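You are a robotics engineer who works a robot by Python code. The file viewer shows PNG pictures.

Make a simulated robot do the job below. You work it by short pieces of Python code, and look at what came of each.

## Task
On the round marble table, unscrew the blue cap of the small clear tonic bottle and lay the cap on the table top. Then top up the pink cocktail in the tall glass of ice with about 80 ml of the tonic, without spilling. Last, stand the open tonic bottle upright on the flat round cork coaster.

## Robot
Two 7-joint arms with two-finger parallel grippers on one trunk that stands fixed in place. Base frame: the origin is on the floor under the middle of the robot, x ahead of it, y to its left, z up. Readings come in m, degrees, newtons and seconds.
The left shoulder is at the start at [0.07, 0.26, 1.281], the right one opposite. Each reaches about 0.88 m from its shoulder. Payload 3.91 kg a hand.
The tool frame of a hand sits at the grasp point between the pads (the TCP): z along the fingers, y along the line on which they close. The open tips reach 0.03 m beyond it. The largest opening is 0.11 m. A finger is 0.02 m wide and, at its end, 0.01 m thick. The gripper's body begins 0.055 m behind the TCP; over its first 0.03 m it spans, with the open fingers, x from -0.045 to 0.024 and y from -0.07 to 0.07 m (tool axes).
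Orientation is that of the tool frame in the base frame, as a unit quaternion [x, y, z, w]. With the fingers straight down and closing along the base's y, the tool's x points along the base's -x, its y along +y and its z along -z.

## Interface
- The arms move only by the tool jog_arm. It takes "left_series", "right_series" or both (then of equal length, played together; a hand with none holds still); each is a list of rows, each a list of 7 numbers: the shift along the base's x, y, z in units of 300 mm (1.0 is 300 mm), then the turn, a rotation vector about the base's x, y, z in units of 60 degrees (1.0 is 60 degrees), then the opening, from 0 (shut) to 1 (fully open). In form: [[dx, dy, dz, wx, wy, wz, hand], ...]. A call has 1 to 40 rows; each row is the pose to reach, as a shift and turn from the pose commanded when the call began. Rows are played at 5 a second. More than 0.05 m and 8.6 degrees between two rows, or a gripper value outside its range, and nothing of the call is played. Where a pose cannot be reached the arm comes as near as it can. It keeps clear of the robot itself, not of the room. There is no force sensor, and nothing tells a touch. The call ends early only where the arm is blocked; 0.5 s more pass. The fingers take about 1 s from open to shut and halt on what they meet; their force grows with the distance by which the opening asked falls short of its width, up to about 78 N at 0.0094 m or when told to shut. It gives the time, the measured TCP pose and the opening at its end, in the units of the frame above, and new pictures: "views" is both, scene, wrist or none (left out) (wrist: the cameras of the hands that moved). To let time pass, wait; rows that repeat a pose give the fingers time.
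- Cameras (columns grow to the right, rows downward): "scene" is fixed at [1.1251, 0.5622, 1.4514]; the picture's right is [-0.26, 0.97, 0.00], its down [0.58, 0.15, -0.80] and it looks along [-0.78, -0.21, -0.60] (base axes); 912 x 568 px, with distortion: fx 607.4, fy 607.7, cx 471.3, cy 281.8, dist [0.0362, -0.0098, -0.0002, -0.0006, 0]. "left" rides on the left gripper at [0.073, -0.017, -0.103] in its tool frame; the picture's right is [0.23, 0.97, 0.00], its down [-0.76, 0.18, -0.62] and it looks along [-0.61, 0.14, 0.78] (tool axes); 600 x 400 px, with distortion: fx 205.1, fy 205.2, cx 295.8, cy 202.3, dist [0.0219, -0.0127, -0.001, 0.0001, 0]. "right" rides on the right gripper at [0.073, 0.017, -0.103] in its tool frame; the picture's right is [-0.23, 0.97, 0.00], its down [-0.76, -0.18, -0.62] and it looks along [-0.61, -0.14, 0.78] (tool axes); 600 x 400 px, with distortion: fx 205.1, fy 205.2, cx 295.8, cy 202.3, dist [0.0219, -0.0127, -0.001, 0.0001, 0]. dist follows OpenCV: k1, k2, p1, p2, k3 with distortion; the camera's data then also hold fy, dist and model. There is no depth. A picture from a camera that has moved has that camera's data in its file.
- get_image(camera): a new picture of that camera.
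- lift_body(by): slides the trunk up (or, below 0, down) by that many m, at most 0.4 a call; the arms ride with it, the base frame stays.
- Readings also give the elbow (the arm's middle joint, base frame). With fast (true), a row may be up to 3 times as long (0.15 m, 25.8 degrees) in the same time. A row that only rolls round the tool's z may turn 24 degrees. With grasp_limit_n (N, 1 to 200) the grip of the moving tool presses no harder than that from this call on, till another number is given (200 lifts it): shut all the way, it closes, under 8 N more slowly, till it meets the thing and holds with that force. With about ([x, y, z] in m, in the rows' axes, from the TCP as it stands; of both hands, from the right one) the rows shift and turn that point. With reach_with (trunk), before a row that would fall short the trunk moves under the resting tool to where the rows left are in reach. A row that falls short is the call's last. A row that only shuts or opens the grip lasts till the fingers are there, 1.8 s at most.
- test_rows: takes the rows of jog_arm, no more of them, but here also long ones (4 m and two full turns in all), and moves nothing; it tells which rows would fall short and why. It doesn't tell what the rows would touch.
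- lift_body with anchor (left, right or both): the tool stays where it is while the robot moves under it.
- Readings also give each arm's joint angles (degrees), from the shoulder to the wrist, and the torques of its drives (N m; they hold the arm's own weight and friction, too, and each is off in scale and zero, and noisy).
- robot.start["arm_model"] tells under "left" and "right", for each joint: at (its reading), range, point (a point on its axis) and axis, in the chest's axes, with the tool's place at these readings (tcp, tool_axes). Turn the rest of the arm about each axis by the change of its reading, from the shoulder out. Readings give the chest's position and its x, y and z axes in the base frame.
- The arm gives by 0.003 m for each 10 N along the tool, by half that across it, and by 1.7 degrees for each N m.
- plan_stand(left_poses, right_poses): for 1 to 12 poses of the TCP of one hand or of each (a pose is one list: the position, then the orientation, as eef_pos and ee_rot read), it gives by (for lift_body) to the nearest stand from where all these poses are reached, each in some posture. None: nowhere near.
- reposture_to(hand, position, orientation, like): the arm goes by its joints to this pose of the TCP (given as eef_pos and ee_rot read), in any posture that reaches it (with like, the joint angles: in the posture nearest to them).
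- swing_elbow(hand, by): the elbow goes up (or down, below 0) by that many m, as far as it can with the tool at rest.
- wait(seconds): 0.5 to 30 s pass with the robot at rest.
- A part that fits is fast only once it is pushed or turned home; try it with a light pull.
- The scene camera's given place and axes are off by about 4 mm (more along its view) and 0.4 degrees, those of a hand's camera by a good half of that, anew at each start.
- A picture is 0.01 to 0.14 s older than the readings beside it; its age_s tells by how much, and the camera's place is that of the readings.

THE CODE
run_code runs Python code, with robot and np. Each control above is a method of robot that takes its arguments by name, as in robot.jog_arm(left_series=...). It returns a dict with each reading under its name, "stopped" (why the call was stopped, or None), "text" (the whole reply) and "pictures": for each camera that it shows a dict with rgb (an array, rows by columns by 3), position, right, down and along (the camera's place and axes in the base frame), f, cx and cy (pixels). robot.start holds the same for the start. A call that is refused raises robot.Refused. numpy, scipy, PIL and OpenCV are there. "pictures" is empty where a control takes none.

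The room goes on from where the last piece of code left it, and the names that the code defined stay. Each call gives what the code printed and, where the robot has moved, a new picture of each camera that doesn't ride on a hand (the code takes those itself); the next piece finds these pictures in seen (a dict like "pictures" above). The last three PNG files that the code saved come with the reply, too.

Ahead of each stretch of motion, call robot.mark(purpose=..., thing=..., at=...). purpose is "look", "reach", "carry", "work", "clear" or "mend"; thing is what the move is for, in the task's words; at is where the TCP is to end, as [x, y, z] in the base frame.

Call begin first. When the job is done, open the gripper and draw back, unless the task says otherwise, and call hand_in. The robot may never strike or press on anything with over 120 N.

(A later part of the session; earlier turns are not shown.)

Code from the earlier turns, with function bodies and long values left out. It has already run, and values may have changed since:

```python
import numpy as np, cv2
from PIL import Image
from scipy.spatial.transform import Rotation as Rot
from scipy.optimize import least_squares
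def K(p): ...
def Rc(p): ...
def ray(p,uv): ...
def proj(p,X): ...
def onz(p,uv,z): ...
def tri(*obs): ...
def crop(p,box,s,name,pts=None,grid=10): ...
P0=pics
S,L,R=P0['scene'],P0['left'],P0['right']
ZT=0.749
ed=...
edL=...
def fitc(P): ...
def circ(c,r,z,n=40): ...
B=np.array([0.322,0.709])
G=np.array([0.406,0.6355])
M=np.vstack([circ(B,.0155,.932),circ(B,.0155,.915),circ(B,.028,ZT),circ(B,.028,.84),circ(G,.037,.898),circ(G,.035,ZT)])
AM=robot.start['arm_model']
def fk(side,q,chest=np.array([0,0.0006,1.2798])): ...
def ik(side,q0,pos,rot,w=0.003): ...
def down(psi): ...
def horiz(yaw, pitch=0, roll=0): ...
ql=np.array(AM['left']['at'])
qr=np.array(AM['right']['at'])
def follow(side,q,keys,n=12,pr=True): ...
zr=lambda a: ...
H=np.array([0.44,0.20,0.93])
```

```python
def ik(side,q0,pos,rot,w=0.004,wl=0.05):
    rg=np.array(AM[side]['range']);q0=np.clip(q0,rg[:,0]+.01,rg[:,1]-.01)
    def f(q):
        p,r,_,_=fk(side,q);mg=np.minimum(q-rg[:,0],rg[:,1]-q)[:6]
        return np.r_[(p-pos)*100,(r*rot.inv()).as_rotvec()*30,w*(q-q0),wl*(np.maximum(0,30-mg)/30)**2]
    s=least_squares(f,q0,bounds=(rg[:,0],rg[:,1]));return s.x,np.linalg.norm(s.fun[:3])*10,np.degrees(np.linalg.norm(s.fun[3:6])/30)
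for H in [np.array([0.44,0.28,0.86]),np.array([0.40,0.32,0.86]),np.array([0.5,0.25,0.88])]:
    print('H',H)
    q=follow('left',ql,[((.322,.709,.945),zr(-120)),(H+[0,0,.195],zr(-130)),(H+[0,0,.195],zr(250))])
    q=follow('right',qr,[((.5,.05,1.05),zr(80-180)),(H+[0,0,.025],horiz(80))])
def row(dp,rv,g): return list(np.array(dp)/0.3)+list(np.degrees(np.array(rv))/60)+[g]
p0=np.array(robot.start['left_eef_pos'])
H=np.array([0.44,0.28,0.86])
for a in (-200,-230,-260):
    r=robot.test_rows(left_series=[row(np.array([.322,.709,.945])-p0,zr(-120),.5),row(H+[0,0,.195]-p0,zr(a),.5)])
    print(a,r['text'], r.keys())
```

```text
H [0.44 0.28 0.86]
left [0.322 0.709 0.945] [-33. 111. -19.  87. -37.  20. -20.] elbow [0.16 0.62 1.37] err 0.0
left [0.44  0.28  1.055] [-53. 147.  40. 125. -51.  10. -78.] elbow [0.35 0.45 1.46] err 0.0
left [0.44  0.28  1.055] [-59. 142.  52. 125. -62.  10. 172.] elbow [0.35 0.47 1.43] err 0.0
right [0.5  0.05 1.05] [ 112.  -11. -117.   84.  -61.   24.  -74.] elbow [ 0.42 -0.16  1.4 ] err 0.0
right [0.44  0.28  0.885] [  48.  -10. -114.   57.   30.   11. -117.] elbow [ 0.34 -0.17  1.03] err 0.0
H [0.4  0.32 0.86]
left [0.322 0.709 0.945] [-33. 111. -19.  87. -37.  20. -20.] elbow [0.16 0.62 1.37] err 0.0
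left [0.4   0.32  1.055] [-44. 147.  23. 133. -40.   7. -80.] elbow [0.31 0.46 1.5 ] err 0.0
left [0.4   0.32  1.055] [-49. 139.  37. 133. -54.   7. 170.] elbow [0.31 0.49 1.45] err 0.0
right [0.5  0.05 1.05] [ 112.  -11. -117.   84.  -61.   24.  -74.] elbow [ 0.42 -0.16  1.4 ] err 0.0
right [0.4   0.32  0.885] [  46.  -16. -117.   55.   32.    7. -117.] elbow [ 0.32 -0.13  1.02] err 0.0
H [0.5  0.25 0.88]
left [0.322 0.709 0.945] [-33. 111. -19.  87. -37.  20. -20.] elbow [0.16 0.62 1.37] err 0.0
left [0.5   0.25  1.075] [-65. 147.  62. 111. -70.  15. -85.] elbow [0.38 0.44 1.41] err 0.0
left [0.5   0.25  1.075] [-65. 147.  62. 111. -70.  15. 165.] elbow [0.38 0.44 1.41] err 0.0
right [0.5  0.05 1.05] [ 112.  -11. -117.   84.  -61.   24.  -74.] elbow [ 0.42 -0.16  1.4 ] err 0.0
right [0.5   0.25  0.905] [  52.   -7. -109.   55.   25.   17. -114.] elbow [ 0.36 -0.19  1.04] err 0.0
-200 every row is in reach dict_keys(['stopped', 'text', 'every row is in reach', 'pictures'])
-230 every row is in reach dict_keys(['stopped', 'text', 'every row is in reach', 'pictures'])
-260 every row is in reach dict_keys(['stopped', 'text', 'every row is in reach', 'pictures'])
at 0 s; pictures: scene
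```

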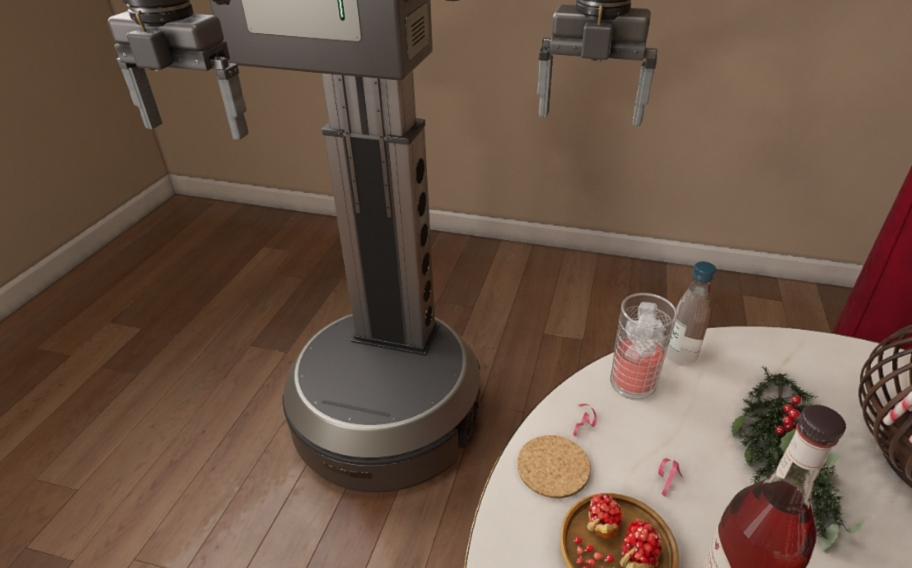

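```python
from scipy.interpolate import CubicSpline, PchipInterpolator
from scipy.spatial.transform import Slerp
CMD={s:[np.array(robot.start[s+'_eef_pos']),Rot.from_quat([0,1,0,0]),1.0] for s in ('left','right')}
LAST={}
def ease(n,a=0.25):
    t=np.linspace(0,1,n*50+1);v=np.minimum(1,np.minimum(t,1-t)/a);v=np.sin(v*np.pi/2)
    s=np.r_[0,np.cumsum((v[1:]+v[:-1])/2)];return (s/s[-1])[50::50]
def rows_of(side,poses):
    p0,r0,_=CMD[side];out=[];prev=np.zeros(3)
    for p,r,g in poses:
        rv=(r*r0.inv()).as_rotvec();a=np.linalg.norm(rv)
        if a>1e-6:
            c=[rv/a*(a+2*np.pi*k) for k in(-1,0,1)];rv=min(c,key=lambda x:np.linalg.norm(x-prev))
        prev=rv;out.append([float(x) for x in row(np.array(p)-p0,rv,float(np.clip(g,0,1)))])
    return out
def steps(side,poses):
    P=[CMD[side]]+list(poses)
    return max(np.linalg.norm(np.array(a[0])-b[0]) for a,b in zip(P,P[1:])),max(np.degrees((a[1]*b[1].inv()).magnitude()) for a,b in zip(P,P[1:]))
def show(r):
    for s in('left','right'):
        e=np.array(r[s+'_eef_pos'])-CMD[s][0];ea=np.degrees((Rot.from_quat(r[s+'_ee_rot'])*CMD[s][1].inv()).as_rotvec())
        print(s,r[s+'_eef_pos'],'err mm',np.round(e*1e3,1),'deg',np.round(ea,1),'w',r[s+'_width'],'q',r[s+'_joint angles'],'tq',r[s+'_joint torques'],'elbow',r[s+'_elbow'])
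    print('t',r['t'],'stopped',r['stopped'],'chest',r['chest position'])
def go(left=None,right=None,test=False,views='both',**kw):
    a={}
    for s,P in(('left',left),('right',right)):
        if P is not None: a[s+'_series']=rows_of(s,P);print(s,len(P),'rows; max step',np.round(steps(s,P),3))
    if test:
        print(robot.test_rows(**a)['text']);return
    r=robot.jog_arm(views=views,**a,**kw)
    for s,P in(('left',left),('right',right)):
        if P is not None: CMD[s]=[np.array(P[-1][0],float),P[-1][1],P[-1][2]]
    LAST.clear();LAST.update(r);show(r)
    if r['stopped']: print(r['text'])
    return r
def spl(pts,knots=None):
    pts=np.array(pts,float)
    if knots is None:
        d=np.r_[0,np.cumsum(np.linalg.norm(np.diff(pts,axis=0),axis=1))];knots=d/d[-1]
    return PchipInterpolator(knots,pts)
p0=CMD['left'][0]
f=spl([p0,[.324,.69,1.07],[.323,.709,1.0]],[0,.7,1])
P=[(f(s),down(-140*s),1-0.45*min(1,s*1.5)) for s in ease(21,.2)]
go(left=P,test=True)
robot.mark(purpose='reach',thing='blue cap of the tonic bottle',at=[.323,.709,.945])
r=go(left=P)
P1=r['pictures']; R1=dict(r)
Image.fromarray(P1['left']['rgb']).resize((1200,800),Image.LANCZOS).save('l.png')
```

```text
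left 21 rows; max step [0.019 7.8  ]
every row is in reach
left 21 rows; max step [0.019 7.8  ]
left [0.3216, 0.7096, 0.9996] err mm [-1.4  0.6 -0.4] deg [-0.1 -0.1 -0. ] w 0.0605 q [-22.1, 116.2, -26.8, 90.5, -38.6, 23.8, -39.2] tq [10.88, 18.88, 5.35, -6.74, -0.02, -0.11, -0.07] elbow [0.1553, 0.6052, 1.4149]
right [0.5245, 0.0545, 1.184] err mm [ 0.2  0.3 -0.2] deg [-0.1  0.  -0.1] w 0.1102 q [135.0, -16.5, -135.2, 80.0, -34.7, 51.2, -165.1] tq [21.76, 7.65, 1.8, -5.47, 0.08, 0.12, -0.11] elbow [0.3372, -0.1322, 1.5172]
t 4.8 stopped None chest [-0.0001, 0.0009, 1.2815]
at 5 s; pictures: scene, l.png
```

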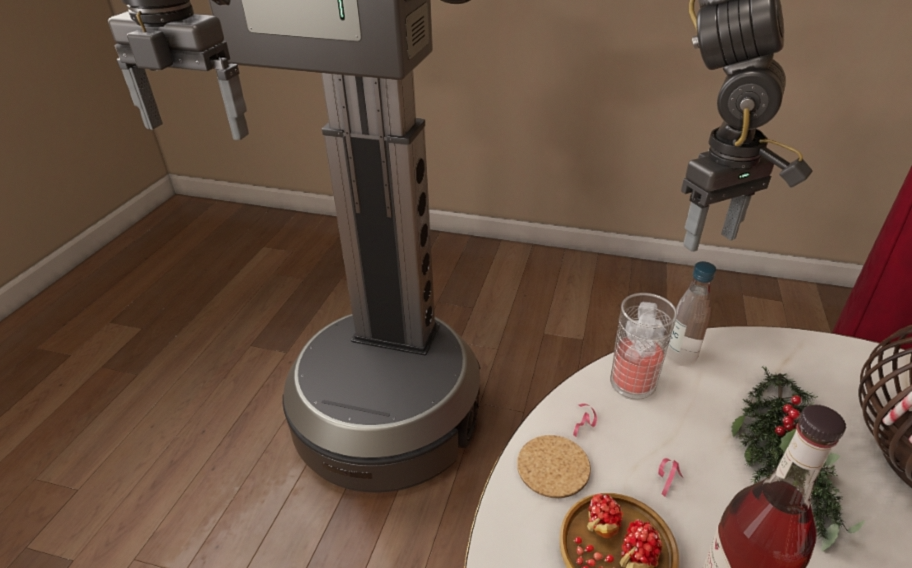

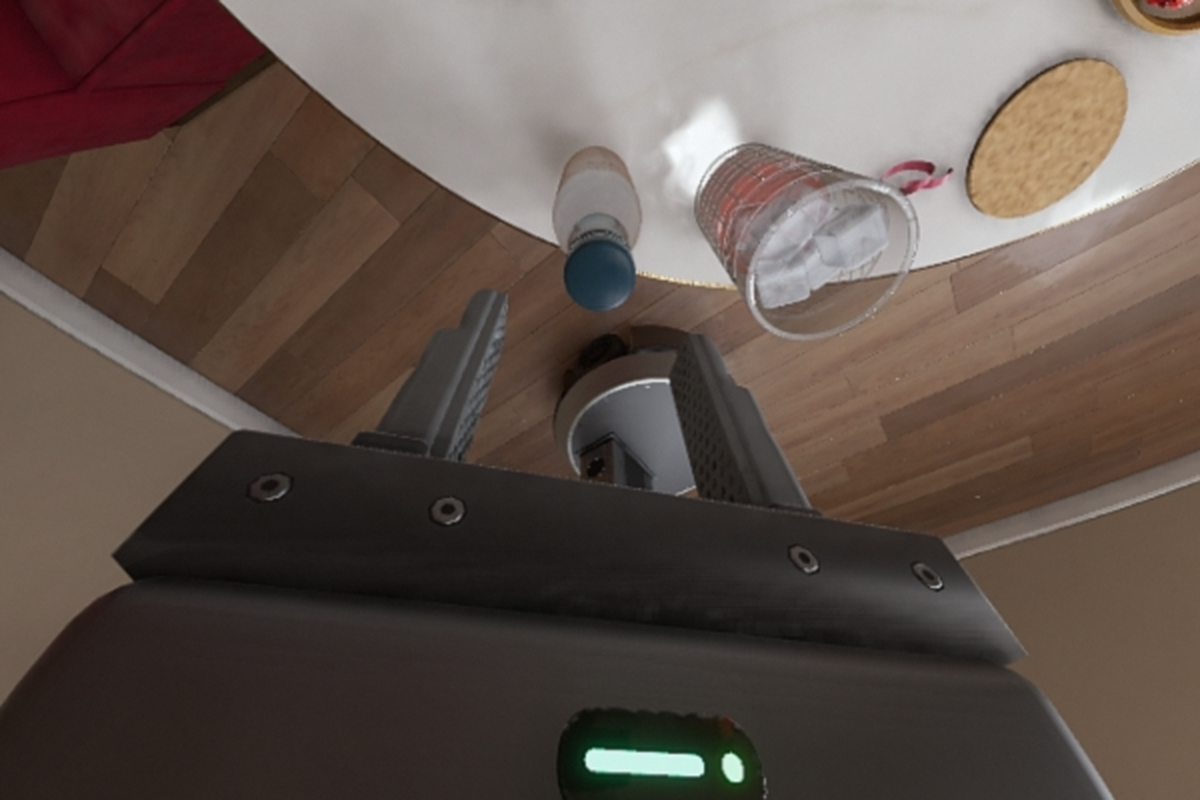

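```python
L1=P1['left'];S1=P1['scene']
def tp(r,side,X): return np.array(r[side+'_eef_pos'])+Rot.from_quat(r[side+'_ee_rot']).apply(X)
def tips(w): return np.array([[x,s*w/2,.03] for s in(-1,1) for x in(-.01,0,.01)])
M=np.vstack([circ(B,.0155,.932),circ(B,.0155,.915),circ(B,.027,.752),circ(B,.027,.83),circ(G,.038,.898),tp(R1,'left',tips(.0605))])
crop(L1,(225,60,385,210),7,'a.png',proj(L1,M))
crop(S1,(665,185,765,305),9,'b.png',proj(S1,np.vstack([circ(B,.0155,.932),circ(B,.0155,.915),tp(R1,'left',tips(.0605))])))
crop(L1,(335,15,575,185),5,'c.png',proj(L1,np.vstack([circ(G,.038,.898),circ(G,.035,.75),circ((.593,.538),.049,.753)])))
```

```text
at 5 s; pictures: a.png, b.png, c.png
```

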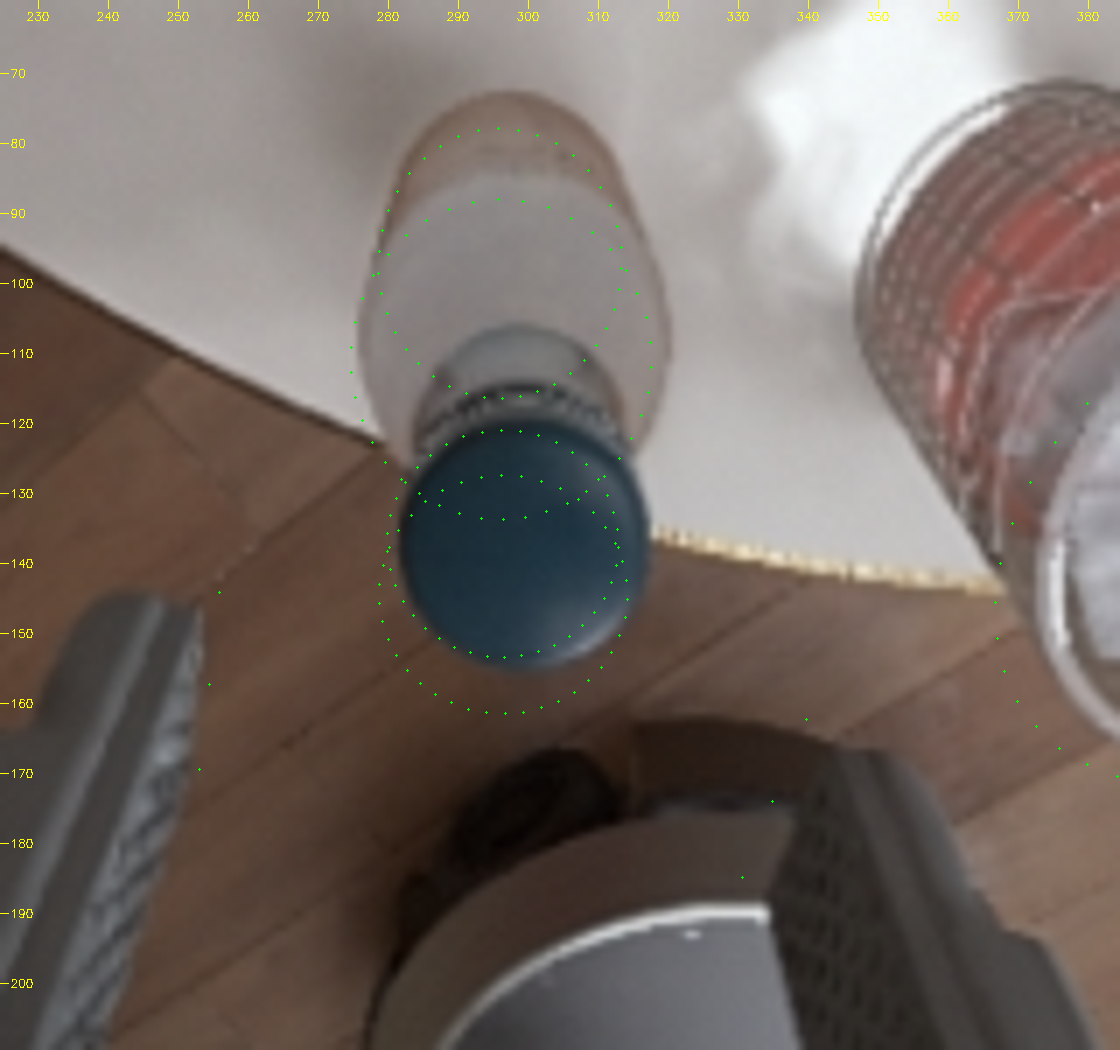

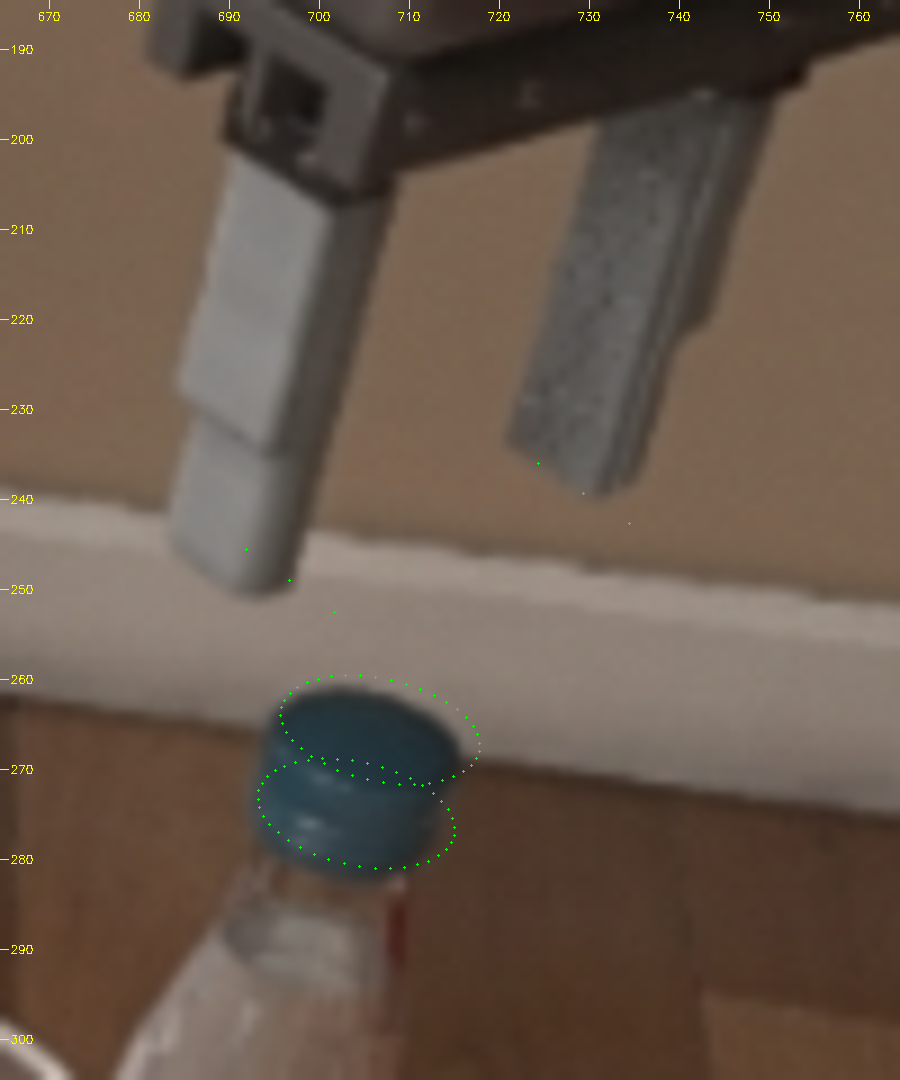

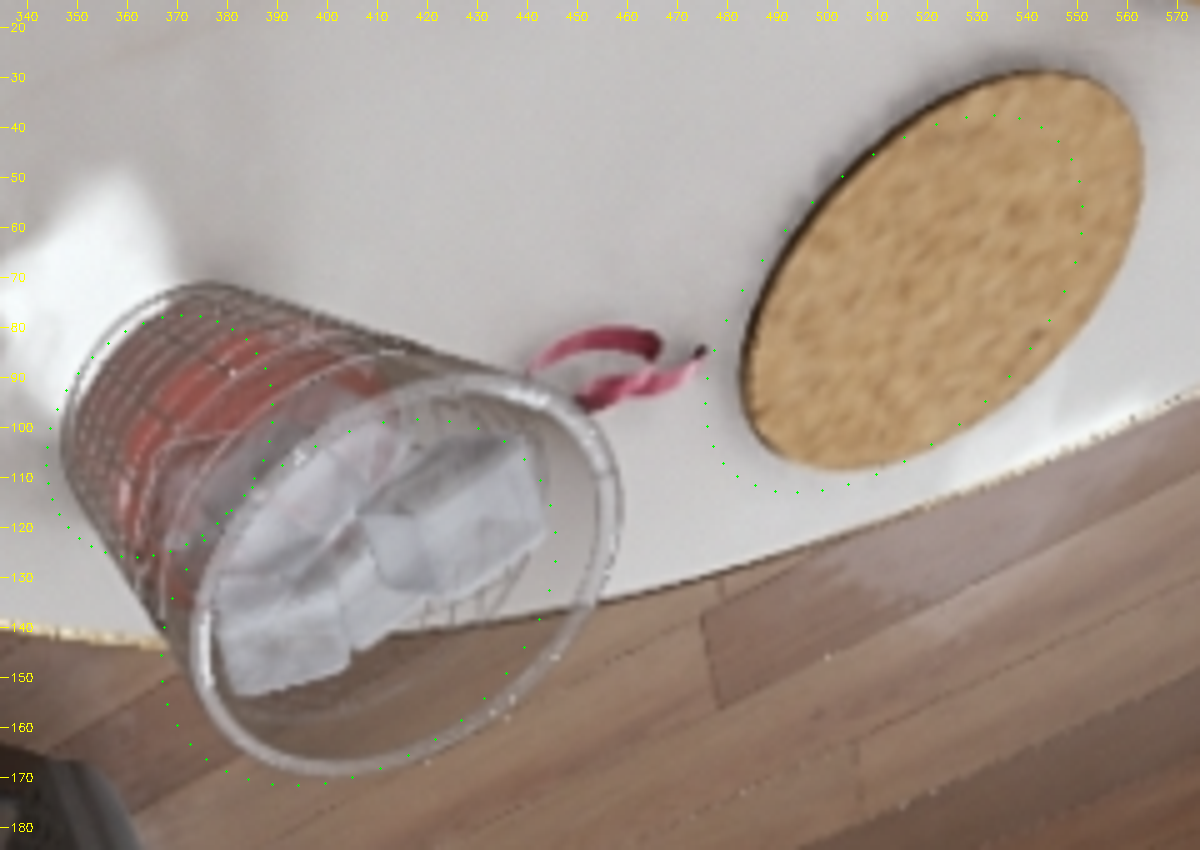

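```python
def snap(c):
    r=robot.get_image(camera=c);p=dict(r['pictures'][c]);p['name']=c;return p,r
L1b,rb=snap('left');S1b,_=snap('scene')
print(rb.keys());print(L1b['position'],L1['position'],L1b['age_s'],L1['age_s'], np.abs(L1b['rgb'].astype(float)-L1['rgb']).mean())
def contour(score,seed,th,up=6,box=45):
    x0=max(0,int(seed[0])-box);y0=max(0,int(seed[1])-box)
    sc=score[y0:int(seed[1])+box,x0:int(seed[0])+box].astype(np.float32)
    sc=cv2.resize(sc,None,fx=up,fy=up,interpolation=cv2.INTER_CUBIC)
    m=(sc>th).astype(np.uint8);n,lab=cv2.connectedComponents(m)
    m=(lab==lab[int((seed[1]-y0)*up),int((seed[0]-x0)*up)]).astype(np.uint8)
    c=max(cv2.findContours(m,cv2.RETR_EXTERNAL,cv2.CHAIN_APPROX_NONE)[0],key=len)[:,0].astype(float)
    c=c[np.linspace(0,len(c),40,endpoint=False).astype(int)]
    ctr=c.mean(0);c=c+0.5*(c-ctr)/np.linalg.norm(c-ctr,axis=1)[:,None]
    return (c+.5)/up-.5+[x0,y0]
def rb_(p): f=p['rgb'].astype(float);return f[...,0]-f[...,2]
def halfth(sc,seed,outs): 
    return (np.median(sc[int(seed[1])-2:int(seed[1])+3,int(seed[0])-2:int(seed[0])+3])+np.median([sc[v,u] for u,v in outs]))/2
ims=[]
CO={};CA={}
for k,p,seed,outs,box in [('S',S,(553,465),[(553,428),(597,465),(512,465)],45),('L',L,(283,176),[(283,157),(305,176),(262,180)],25),('R',R,(524,58),[(505,35),(553,55),(515,88)],35),('L1',L1b,(523,68),[(490,45),(570,50),(545,95)],48)]:
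    sc=rb_(p);CO[k]=contour(sc,seed,halfth(sc,seed,outs),box=box)
    ims.append(cv2.resize(crop(p,(seed[0]-box,max(0,seed[1]-box),seed[0]+box,max(0,seed[1]-box)+2*box),6,'t.png',CO[k],0),(400,400),interpolation=cv2.INTER_AREA))
for k,p,seed,outs,box in [('S',S,(704,271),[(685,270),(722,275),(704,255)],20),('L',L,(414,113),[(430,105),(414,98),(400,122)],20),('L1',L1b,(299,138),[(275,138),(324,145),(299,160)],25)]:
    sc=-rb_(p);CA[k]=contour(sc,seed,halfth(sc,seed,outs),box=box)
    ims.append(cv2.resize(crop(p,(seed[0]-box,seed[1]-box,seed[0]+box,seed[1]+box),10,'t.png',CA[k],0),(400,400),interpolation=cv2.INTER_AREA))
ims.append(np.zeros_like(ims[0]))
Image.fromarray(np.vstack([np.hstack(ims[:4]),np.hstack(ims[4:])])).save('a.png')
crop(L1b,(335,60,475,180),8,'b.png')
im1=crop(L,(185,125,235,185),10,'t.png');im2=crop(L,(355,160,405,220),10,'t.png');im3=crop(L1b,(225,135,275,195),10,'t.png');im4=crop(L1b,(325,155,375,215),10,'t.png')
Image.fromarray(np.vstack([np.hstack([im1,im2]),np.hstack([im3,im4])])).save('c.png')
```

```text
dict_keys(['stopped', 'text', 'taken', 'pictures'])
[0.3653 0.7679 1.104 ] [0.3653 0.7679 1.104 ] 0.079 0.079 4.748120833333333
at 5 s; pictures: b.png, t.png, c.png
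```

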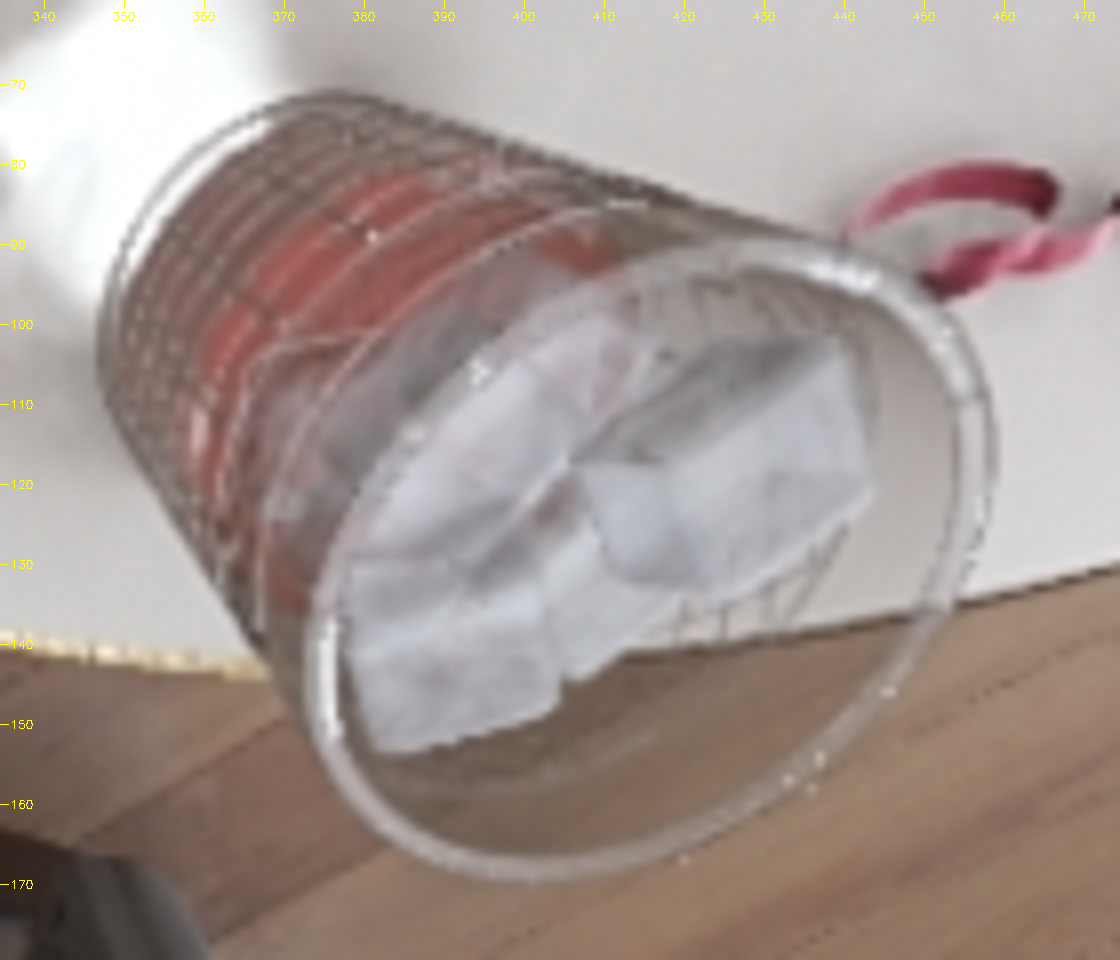

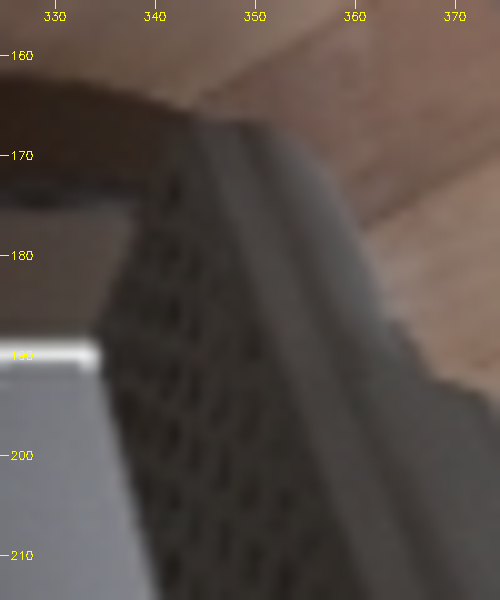

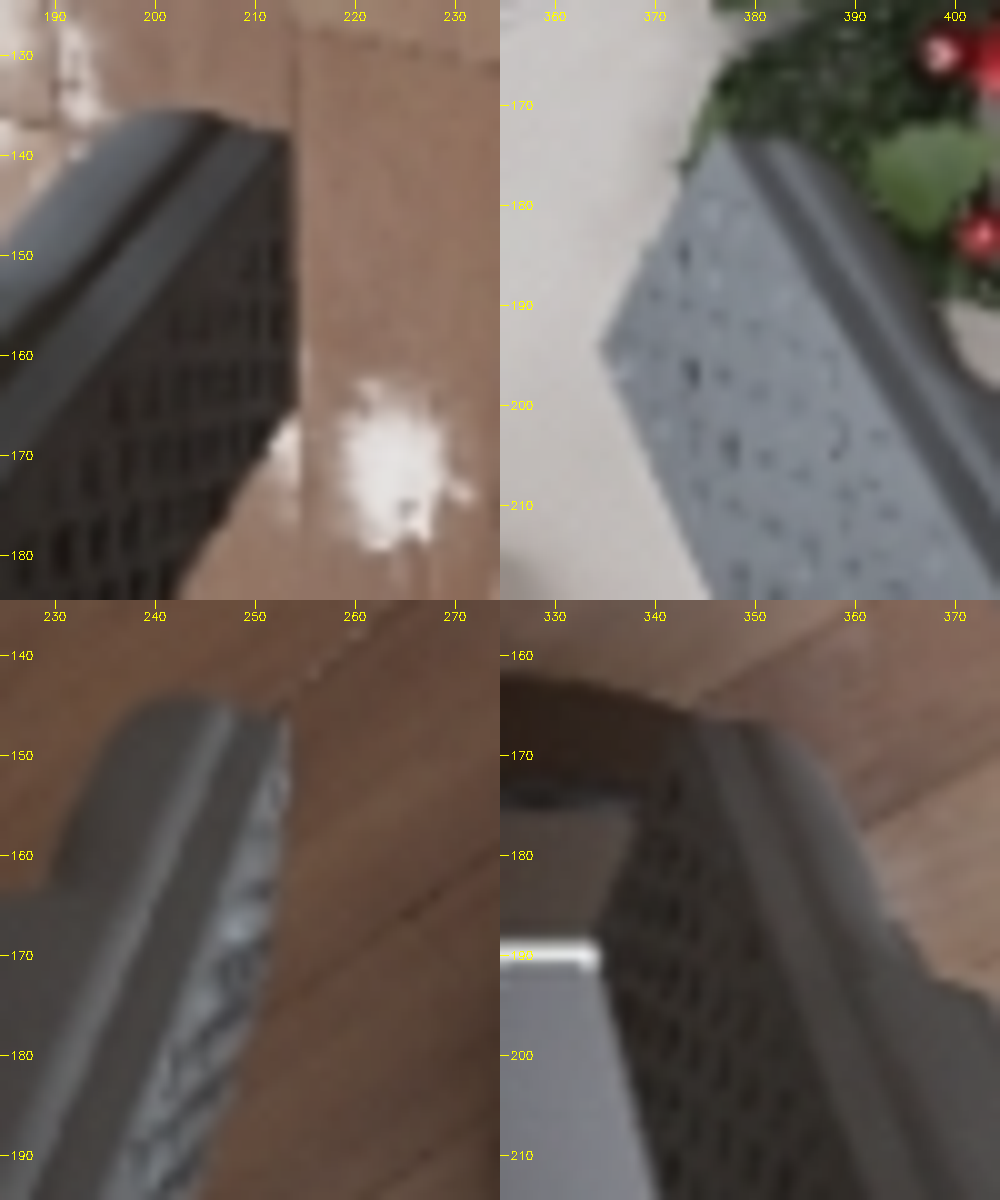

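View /workdir/runs/start0/a.png

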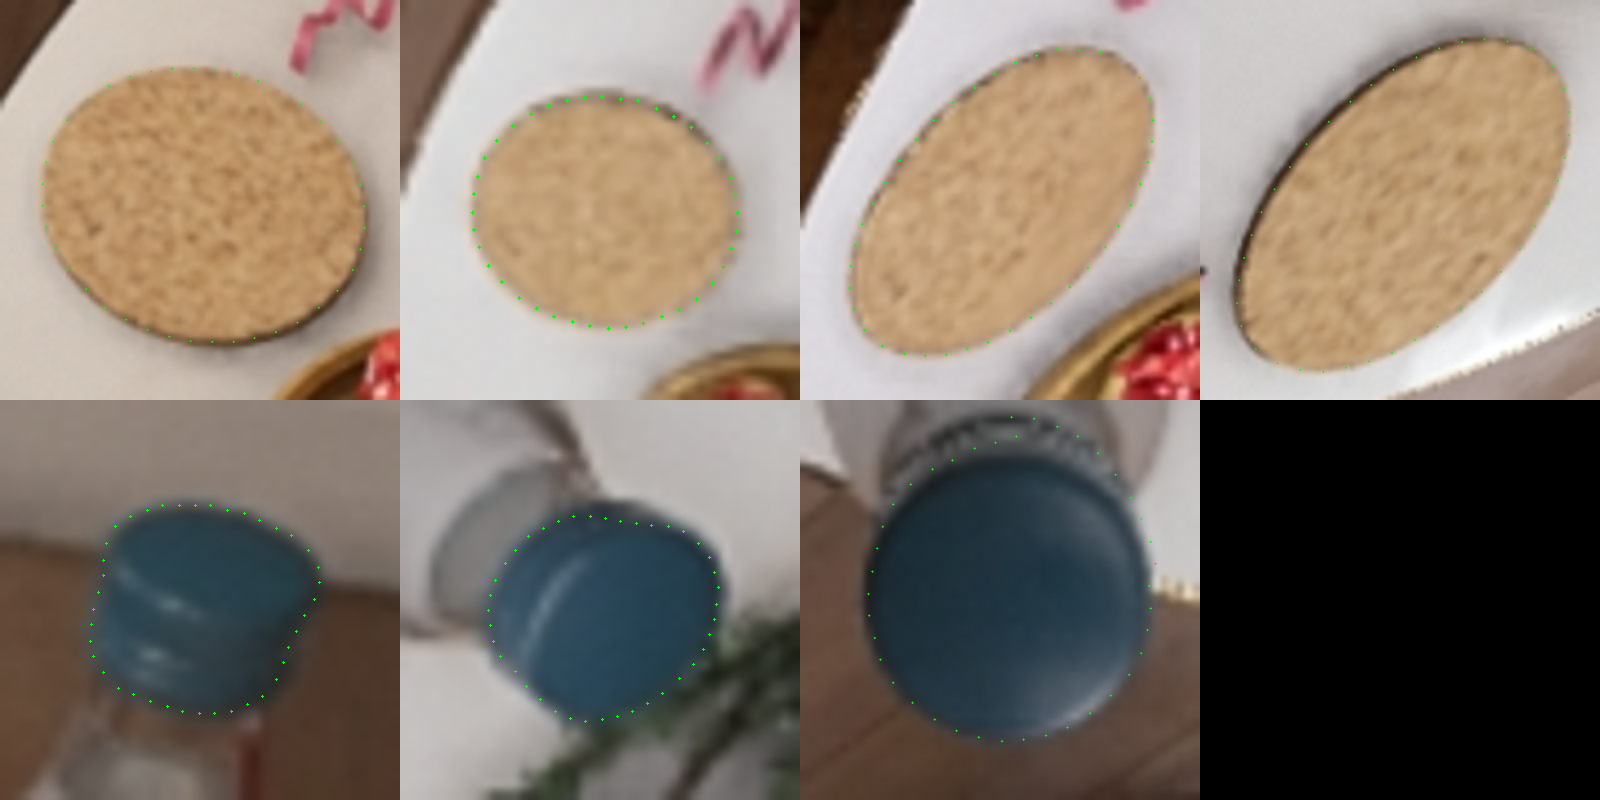

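```python
for p,n in((S,'scene'),(L,'left'),(R,'right'),(L1,'left'),(S1,'scene')): p['name']=n
def cv(pts,s,x0,y0): return np.array(pts,float)/s+[x0-.5,y0-.5]
CAL={'scene':np.zeros(6),'left':np.zeros(6),'right':np.zeros(6)}
def cal(p,C=None):
    c=(C or CAL)[p['name']];q=dict(p);M=Rc(p)
    q['position']=np.array(p['position'])+M.T@c[:3];M2=Rot.from_rotvec(c[3:]).as_matrix()@M
    q['right'],q['down'],q['along']=M2;return q
def hulld(uv,pts):
    from scipy.spatial import ConvexHull
    e=ConvexHull(uv).equations;return (np.atleast_2d(pts)@e[:,:2].T+e[:,2]).max(1)
capS=cv([(790,79),(745,95),(722,150),(722,185),(745,210),(810,229),(850,212),(870,175),(884,135),(860,100)],7,590,250)
capL=cv([(920,344),(965,357),(1000,385),(1013,420),(990,478),(950,511),(910,522),(880,513),(835,475),(821,440),(840,390),(880,355)],8,300,60)
capL1=cv([(525,417),(600,440),(640,490),(651,545),(630,615),(580,658),(525,670),(460,650),(415,600),(399,540),(415,475),(460,432)],7,225,60)
rimL1=cv([(325,680),(335,580),(400,455),(480,368),(600,290),(760,252),(860,272),(940,335),(975,440),(960,550),(890,690),(800,772),(680,838),(540,870),(420,843),(350,770)],8,335,60)
rimS=cv([(225,390),(250,342),(310,312),(380,305),(470,322),(550,365),(592,415),(598,450),(575,510),(250,455),(290,495),(480,548)],7,590,250)
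rimL=cv([(235,700),(262,620),(330,555),(410,535),(480,552),(530,610),(545,670),(520,755),(460,810),(370,830),(290,808),(245,760)],8,300,60)
gbS=cv([(142,910),(160,965),(220,1015),(330,1047),(400,1035),(455,990)],7,590,250)
gbL=cv([(184,510),(195,450),(240,398),(310,374),(360,390)],8,300,60)
gbL1=cv([(97,360),(120,260),(180,180),(260,112),(335,90)],8,335,60)
bbS=cv([(590,795),(655,810),(720,795),(757,755)],7,590,250);bbL1=cv([(510,90),(440,120),(400,175),(580,120),(620,180)],7,225,60)
R0=robot.start
def cappts(c,r,zt,h): return np.vstack([circ(c,r-.0015,zt,60),circ(c,r,zt-.0015,60),circ(c,r,zt-h,60)])
names='bx by cr cz ch gx gy gr gz gbr zt kx ky kr kth bbr fw fz fy'.split()
x0=np.r_[np.zeros(18),.322,.709,.015,.93,.017,.406,.636,.038,.898,.035,.75,.593,.538,.049,.004,.026,.01,.03,0]
def unpack(x): return {'scene':x[:6],'left':x[6:12],'right':x[12:18]},dict(zip(names,x[18:]))
def res(x,parts=False):
    C,v=unpack(x);c=lambda p:cal(p,C);o={}
    s,l,r_,l1=c(S),c(L),c(R),c(L1b)
    b=(v['bx'],v['by']);g=(v['gx'],v['gy'])
    for k,p,e in(('S',s,capS),('L',l,capL),('L1',l1,capL1)): o['cap'+k]=hulld(proj(p,cappts(b,v['cr'],v['cz'],v['ch'])),e)
    for k,p,e in(('S',s,rimS),('L',l,rimL),('L1',l1,rimL1)): o['rim'+k]=hulld(proj(p,circ(g,v['gr'],v['gz'],90)),e)
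    for k,p,e in(('S',s,gbS),('L',l,gbL),('L1',l1,gbL1)): o['gb'+k]=hulld(proj(p,circ(g,v['gbr'],v['zt']+.002,90)),e)
    for k,p,e in(('S',s,bbS),('L1',l1,bbL1)): o['bb'+k]=.7*hulld(proj(p,circ(b,v['bbr'],v['zt']+.004,90)),e)
    for k,p in(('S',s),('L',l),('R',r_),('L1',l1)): o['co'+k]=.6*hulld(proj(p,circ((v['kx'],v['ky']),v['kr'],v['zt']+v['kth'],90)),CO[k])
    T=lambda w:np.array([[sx*v['fw'],sy*(w/2+v['fy']),v['fz']] for sy in(-1,1) for sx in(1,-1)])
    o['fL']=(proj(l,tp(R0,'left',T(.1101)))-[(213.3,137.7),(214,165.5),(376,172.7),(364.3,194.2)]).ravel()
    o['fL1']=(proj(l1,tp(R1,'left',T(.0605)))-[(253.3,146),(251.5,172),(343.5,166),(333.7,188.5)]).ravel()*.8
    o['fS']=(proj(s,tp(R1,'left',T(.0605)))[:3]-[(730,239.5),(720.6,233.6),(696.9,249.8)]).ravel()*.8
    o['prior']=.5*np.r_[x[:6]/[.004,.004,.006,.007,.007,.007],x[6:12]/([.0025]*3+[.0045]*3),x[12:18]/([.0025]*3+[.0045]*3),(v['fw']-.01)/.001,(v['fz']-.03)/.001,v['fy']/.0007,(v['kth']-.004)/.001]
    return o if parts else np.concatenate(list(o.values()))
sol=least_squares(res,x0,x_scale=.001,loss='soft_l1',f_scale=.7)
C,V=unpack(sol.x);CAL.update(C)
sd=np.sqrt(np.diag(np.linalg.inv(sol.jac.T@sol.jac)))*.5
print({k:np.round(c*1e3,1) for k,c in C.items()});print({k:(round(a,4),round(e,4)) for (k,a),e in zip(V.items(),sd[18:])})
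print({k:round(float(np.sqrt((e**2).mean())),2) for k,e in res(sol.x,True).items()})
```

```text
{'scene': array([ 2.4,  1.9, -6.2, -0.2,  0.5, -3.6]), 'left': array([-0.7, -2.2,  7.6,  3.5, -0.1, -3.3]), 'right': array([ 0.9,  1.6,  0.4,  3.2,  1. , -1.9])}
{'bx': (np.float64(0.3262), np.float64(0.0003)), 'by': (np.float64(0.7107), np.float64(0.0003)), 'cr': (np.float64(0.0145), np.float64(0.0002)), 'cz': (np.float64(0.9317), np.float64(0.0014)), 'ch': (np.float64(0.0185), np.float64(0.001)), 'gx': (np.float64(0.4106), np.float64(0.0003)), 'gy': (np.float64(0.637), np.float64(0.0003)), 'gr': (np.float64(0.0372), np.float64(0.0002)), 'gz': (np.float64(0.8988), np.float64(0.0014)), 'gbr': (np.float64(0.0352), np.float64(0.0004)), 'zt': (np.float64(0.7491), np.float64(0.002)), 'kx': (np.float64(0.5981), np.float64(0.0009)), 'ky': (np.float64(0.5392), np.float64(0.0009)), 'kr': (np.float64(0.05), np.float64(0.0002)), 'kth': (np.float64(0.0047), np.float64(0.0008)), 'bbr': (np.float64(0.0261), np.float64(0.0005)), 'fw': (np.float64(0.0095), np.float64(0.0004)), 'fz': (np.float64(0.0295), np.float64(0.001)), 'fy': (np.float64(0.0007), np.float64(0.0003))}
{'capS': 0.45, 'capL': 0.29, 'capL1': 1.6, 'rimS': 0.58, 'rimL': 0.48, 'rimL1': 0.34, 'gbS': 0.18, 'gbL': 0.24, 'gbL1': 0.67, 'bbS': 0.37, 'bbL1': 0.31, 'coS': 0.18, 'coL': 0.1, 'coR': 0.15, 'coL1': 0.14, 'fL': 1.9, 'fL1': 1.26, 'fS': 0.75, 'prior': 0.43}
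at 5 s; pictures: none, as the robot has not moved
```

```python
o=res(sol.x,True);print(np.round(o['capL1'],1),np.round(o['fL'],1),np.round(o['fL1'],1),np.round(o['fS'],1))
def cal(p,C=None):
    c=(C or CAL)[p['name']];q=dict(p);M=Rc(p)
    q['position']=np.array(p['position'])+M.T@c[:3];M2=Rot.from_rotvec(c[3:6]).as_matrix()@M
    q['right'],q['down'],q['along']=M2
    if len(c)>6: q['f']=p['f']*(1+c[6]);q['fy']=p['fy']*(1+c[6])
    return q
def unpack(x): return {'scene':np.r_[x[:6],x[-2]],'left':np.r_[x[6:12],x[-1]],'right':x[12:18]},dict(zip(names,x[18:]))
for fs,usef in((1e-5,1),(.02,1),(1e-5,0),(.02,0)):
    def res2(x,parts=False):
        o=res(x,True);o['fp']=.5*x[-2:]/fs
        o['prior'][8]*=.5;o['prior'][-3]*=.4
        if not usef:
            for k in('fL','fL1'):o[k]=o[k]*0
        return o if parts else np.concatenate(list(o.values()))
    s2=least_squares(res2,np.r_[sol.x,0,0],x_scale=.001,loss='soft_l1',f_scale=1.)
    C2,V2=unpack(s2.x);print(fs,usef,round(s2.cost,1),{k:np.round(c*1e3,1).tolist() for k,c in C2.items()});print({k:round(float(a),4) for k,a in V2.items()})
    print({k:round(float(np.sqrt((e**2).mean())),2) for k,e in res2(s2.x,True).items()})
```

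```text
[-4.1 -2.4  0.3  0.3  0.1 -0.1 -0.2 -0.3  0.   1.   0.  -2.5] [ 0.4  3.5  0.3  1.8 -0.5  2.8 -0.4  2.2] [-0.2 -1.3 -0.9 -1.7  0.2 -1.9  0.5 -1.8] [1.1 0.6 1.  0.2 0.9 0.4]
1e-05 1 29.9 {'scene': [2.7, 1.7, -6.3, -0.5, 0.7, -2.9, -0.0], 'left': [-0.7, -1.6, 7.1, 3.4, -0.6, -2.8, 0.0], 'right': [1.1, 1.7, 0.2, 3.1, 0.5, -2.4]}
{'bx': 0.3261, 'by': 0.7106, 'cr': 0.0144, 'cz': 0.9326, 'ch': 0.0184, 'gx': 0.4106, 'gy': 0.637, 'gr': 0.0372, 'gz': 0.8997, 'gbr': 0.0352, 'zt': 0.7501, 'kx': 0.5981, 'ky': 0.5394, 'kr': 0.0499, 'kth': 0.0046, 'bbr': 0.0262, 'fw': 0.0096, 'fz': 0.0287, 'fy': 0.0007}
{'capS': 0.5, 'capL': 0.33, 'capL1': 1.5, 'rimS': 0.58, 'rimL': 0.48, 'rimL1': 0.34, 'gbS': 0.18, 'gbL': 0.23, 'gbL1': 0.67, 'bbS': 0.36, 'bbL1': 0.31, 'coS': 0.19, 'coL': 0.1, 'coR': 0.16, 'coL1': 0.14, 'fL': 1.8, 'fL1': 1.33, 'fS': 0.8, 'prior': 0.31, 'fp': 0.0}
0.02 1 29.8 {'scene': [3.2, 1.9, -3.0, -0.8, 1.5, -3.0, -4.8], 'left': [-0.7, -1.4, 6.2, 2.7, -0.5, -2.9, 3.5], 'right': [1.1, 1.7, 0.3, 3.1, 0.6, -2.3]}
{'bx': 0.3261, 'by': 0.7106, 'cr': 0.0144, 'cz': 0.9326, 'ch': 0.0184, 'gx': 0.4107, 'gy': 0.637, 'gr': 0.0373, 'gz': 0.8998, 'gbr': 0.0352, 'zt': 0.7501, 'kx': 0.5981, 'ky': 0.5393, 'kr': 0.0499, 'kth': 0.0045, 'bbr': 0.0262, 'fw': 0.0096, 'fz': 0.0286, 'fy': 0.0008}
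{'capS': 0.49, 'capL': 0.32, 'capL1': 1.49, 'rimS': 0.58, 'rimL': 0.5, 'rimL1': 0.33, 'gbS': 0.19, 'gbL': 0.24, 'gbL1': 0.67, 'bbS': 0.36, 'bbL1': 0.32, 'coS': 0.18, 'coL': 0.1, 'coR': 0.16, 'coL1': 0.13, 'fL': 1.8, 'fL1': 1.33, 'fS': 0.82, 'prior': 0.29, 'fp': 0.1}
1e-05 0 17.0 {'scene': [0.1, 1.2, -7.8, -0.2, -1.6, -5.3, -0.0], 'left': [-0.8, -2.9, 5.5, 6.6, 1.4, -6.3, 0.0], 'right': [0.3, 2.0, 0.3, 3.6, 1.2, -2.4]}
{'bx': 0.3264, 'by': 0.7113, 'cr': 0.0145, 'cz': 0.9317, 'ch': 0.0182, 'gx': 0.4111, 'gy': 0.6371, 'gr': 0.0375, 'gz': 0.8993, 'gbr': 0.0353, 'zt': 0.7495, 'kx': 0.5987, 'ky': 0.5384, 'kr': 0.0501, 'kth': 0.0048, 'bbr': 0.0263, 'fw': 0.0091, 'fz': 0.0287, 'fy': 0.0}
{'capS': 0.43, 'capL': 0.33, 'capL1': 1.37, 'rimS': 0.55, 'rimL': 0.53, 'rimL1': 0.38, 'gbS': 0.13, 'gbL': 0.22, 'gbL1': 0.68, 'bbS': 0.41, 'bbL1': 0.29, 'coS': 0.18, 'coL': 0.09, 'coR': 0.16, 'coL1': 0.13, 'fL': 0.0, 'fL1': 0.0, 'fS': 0.46, 'prior': 0.38, 'fp': 0.0}
0.02 0 16.6 {'scene': [0.9, 1.3, -1.6, -0.5, -0.4, -5.8, -8.2], 'left': [-0.5, -2.4, 3.2, 4.8, 2.1, -6.7, 8.5], 'right': [0.4, 1.9, 0.4, 3.6, 1.4, -2.2]}
{'bx': 0.3265, 'by': 0.7112, 'cr': 0.0145, 'cz': 0.9319, 'ch': 0.0181, 'gx': 0.4114, 'gy': 0.6369, 'gr': 0.0375, 'gz': 0.8996, 'gbr': 0.0352, 'zt': 0.7495, 'kx': 0.5986, 'ky': 0.5381, 'kr': 0.05, 'kth': 0.0047, 'bbr': 0.0263, 'fw': 0.0091, 'fz': 0.0286, 'fy': 0.0}
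{'capS': 0.42, 'capL': 0.31, 'capL1': 1.34, 'rimS': 0.53, 'rimL': 0.59, 'rimL1': 0.35, 'gbS': 0.14, 'gbL': 0.23, 'gbL1': 0.71, 'bbS': 0.41, 'bbL1': 0.31, 'coS': 0.17, 'coL': 0.1, 'coR': 0.15, 'coL1': 0.12, 'fL': 0.0, 'fL1': 0.0, 'fS': 0.47, 'prior': 0.32, 'fp': 0.21}
at 5 s; pictures: none, as the robot has not moved
```

```python
def intool(p,r,side):
    Rt=Rot.from_quat(r[side+'_ee_rot']);q=dict(p)
    q['position']=Rt.inv().apply(np.array(p['position'])-r[side+'_eef_pos']);q['right'],q['down'],q['along']=Rt.inv().apply(Rc(p));return q
for p,r in((L,R0),(L1,R1)):
    q=intool(p,r,'left');print(np.round(q['position'],4),np.round(q['right'],4),np.round(q['along'],4))
capL1=capL1[2:-1]
fobs=[(.1101,[(213.3,137.7),(214,165.5),(376,172.7),(364.3,194.2)]),(.0605,[(253.3,146),(251.5,172),(343.5,166),(333.7,188.5)])]
TL0=intool(L,R0,'left');TL0['position']=np.array([.073,-.017,-.103])
def Tt(w,fw=.0095,fz=.03,fy=0): return np.array([[sx*fw,sy*(w/2+fy),fz] for sy in(-1,1) for sx in(1,-1)])
def rf(x):
    q=cal(TL0,{'left':x[:6]})
    return np.r_[np.concatenate([(proj(q,Tt(w,*x[6:]))-uv).ravel() for w,uv in fobs]),.4*x[:6]/[.0025,.0025,.005,.0045,.0045,.0045],.4*(x[6:]-[.01,.03,0])/[.001,.001,.0007]]
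s3=least_squares(rf,np.r_[np.zeros(6),.01,.03,0],x_scale=.001);print(np.round(s3.x*1e3,1),np.round(s3.fun,1))
TL=cal(TL0,{'left':s3.x[:6]});print(TL['position'])
for zt in(.066,.068,.07):
    s4=least_squares(lambda x:hulld(proj(TL,np.vstack([circ(x,x[2]-.0015,zt,60),circ(x,x[2],zt+.0015,60),circ(x,x[2],zt+.018,60)])),capL1),[0,0,.0145],x_scale=.001)
    print(zt,np.round(s4.x,4),np.round(s4.fun,1),tp(R1,'left',[s4.x[0],s4.x[1],zt]))
```

```text
[ 0.0744 -0.0172 -0.104 ] [ 2.289e-01  9.735e-01 -4.000e-04] [-0.6057  0.1427  0.7828]
[ 0.0711 -0.0163 -0.1044] [0.226  0.9741 0.0012] [-0.6069  0.1398  0.7824]
[-0.9 -0.8  7.4  0.8 -0.9 -3.1  9.8 29.7  0.5] [ 0.4  0.   0.2 -0.5  0.4 -0.   0.1  0.3  0.2  0.4 -0.8  0.2 -0.3 -0.4
 -0.2 -0.  -0.1 -0.1  0.6  0.1 -0.1 -0.3 -0.1 -0.1  0.3]
[ 0.0689389  -0.01692637 -0.09666241]
0.066 [0.0072 0.0013 0.0145] [-0.1  0.   0.1  0.1  0.  -0.2 -0.1  0.6 -0.4] [0.32810166 0.71314454 0.93361216]
0.068 [0.0064 0.0015 0.0147] [-0.1  0.   0.1  0.1  0.  -0.2 -0.1  0.6 -0.4] [0.32767327 0.71249085 0.93161184]
0.07 [0.0057 0.0017 0.0148] [-0.1  0.   0.1  0.1  0.  -0.2 -0.1  0.6 -0.4] [0.32724487 0.71183717 0.92961151]
at 5 s; pictures: none, as the robot has not moved
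```

```python
def line(side,p1,r1=None,g1=None,n=8,a=.3):
    p0,r0,g0=CMD[side];r1=r0 if r1 is None else r1;g1=g0 if g1 is None else g1
    rv=(r1*r0.inv()).as_rotvec() if isinstance(r1,Rot) else np.array(r1)
    return [(p0+(np.array(p1)-p0)*s,Rot.from_rotvec(rv*s)*r0,g0+(g1-g0)*s) for s in ease(n,a)]
robot.mark(purpose='reach',thing='blue cap of the tonic bottle',at=[.3275,.7118,.947])
r=go(left=line('left',[.3275,.7118,.947],down(-175),.45,n=7))
R2=dict(r);L2,_=snap('left');S2,_=snap('scene')
TL['name']='left'
def tl(p): q=dict(TL);q['rgb']=p['rgb'];return q
M=np.vstack([circ((0,0),.013,.015),circ((0,0),.0145,.0165),circ((0,0),.0145,.033),Tt(r['left_width'])])
crop(L2,(235,110,365,230),8,'a.png',proj(TL,M))
crop(S2,(665,210,755,310),10,'b.png')
```

```text
left 7 rows; max step [0.01  6.394]
left [0.326, 0.7125, 0.9457] err mm [-1.5  0.7 -1.3] deg [-0.3  0.1 -0.2] w 0.0501 q [-37.8, 115.8, -22.4, 86.9, -27.4, 23.0, -70.2] tq [11.41, 16.97, 4.37, -6.98, 0.15, -0.03, -0.14] elbow [0.1862, 0.6068, 1.3862]
right [0.5246, 0.0546, 1.1841] err mm [ 0.3  0.4 -0.1] deg [-0.1  0.  -0.1] w 0.1102 q [135.0, -16.5, -135.2, 80.0, -34.7, 51.2, -165.1] tq [21.42, 7.56, 1.86, -5.32, 0.1, 0.12, -0.1] elbow [0.3372, -0.1322, 1.5172]
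t 6.6 stopped None chest [0.0, 0.0009, 1.2815]
at 7 s; pictures: scene, a.png, b.png
```

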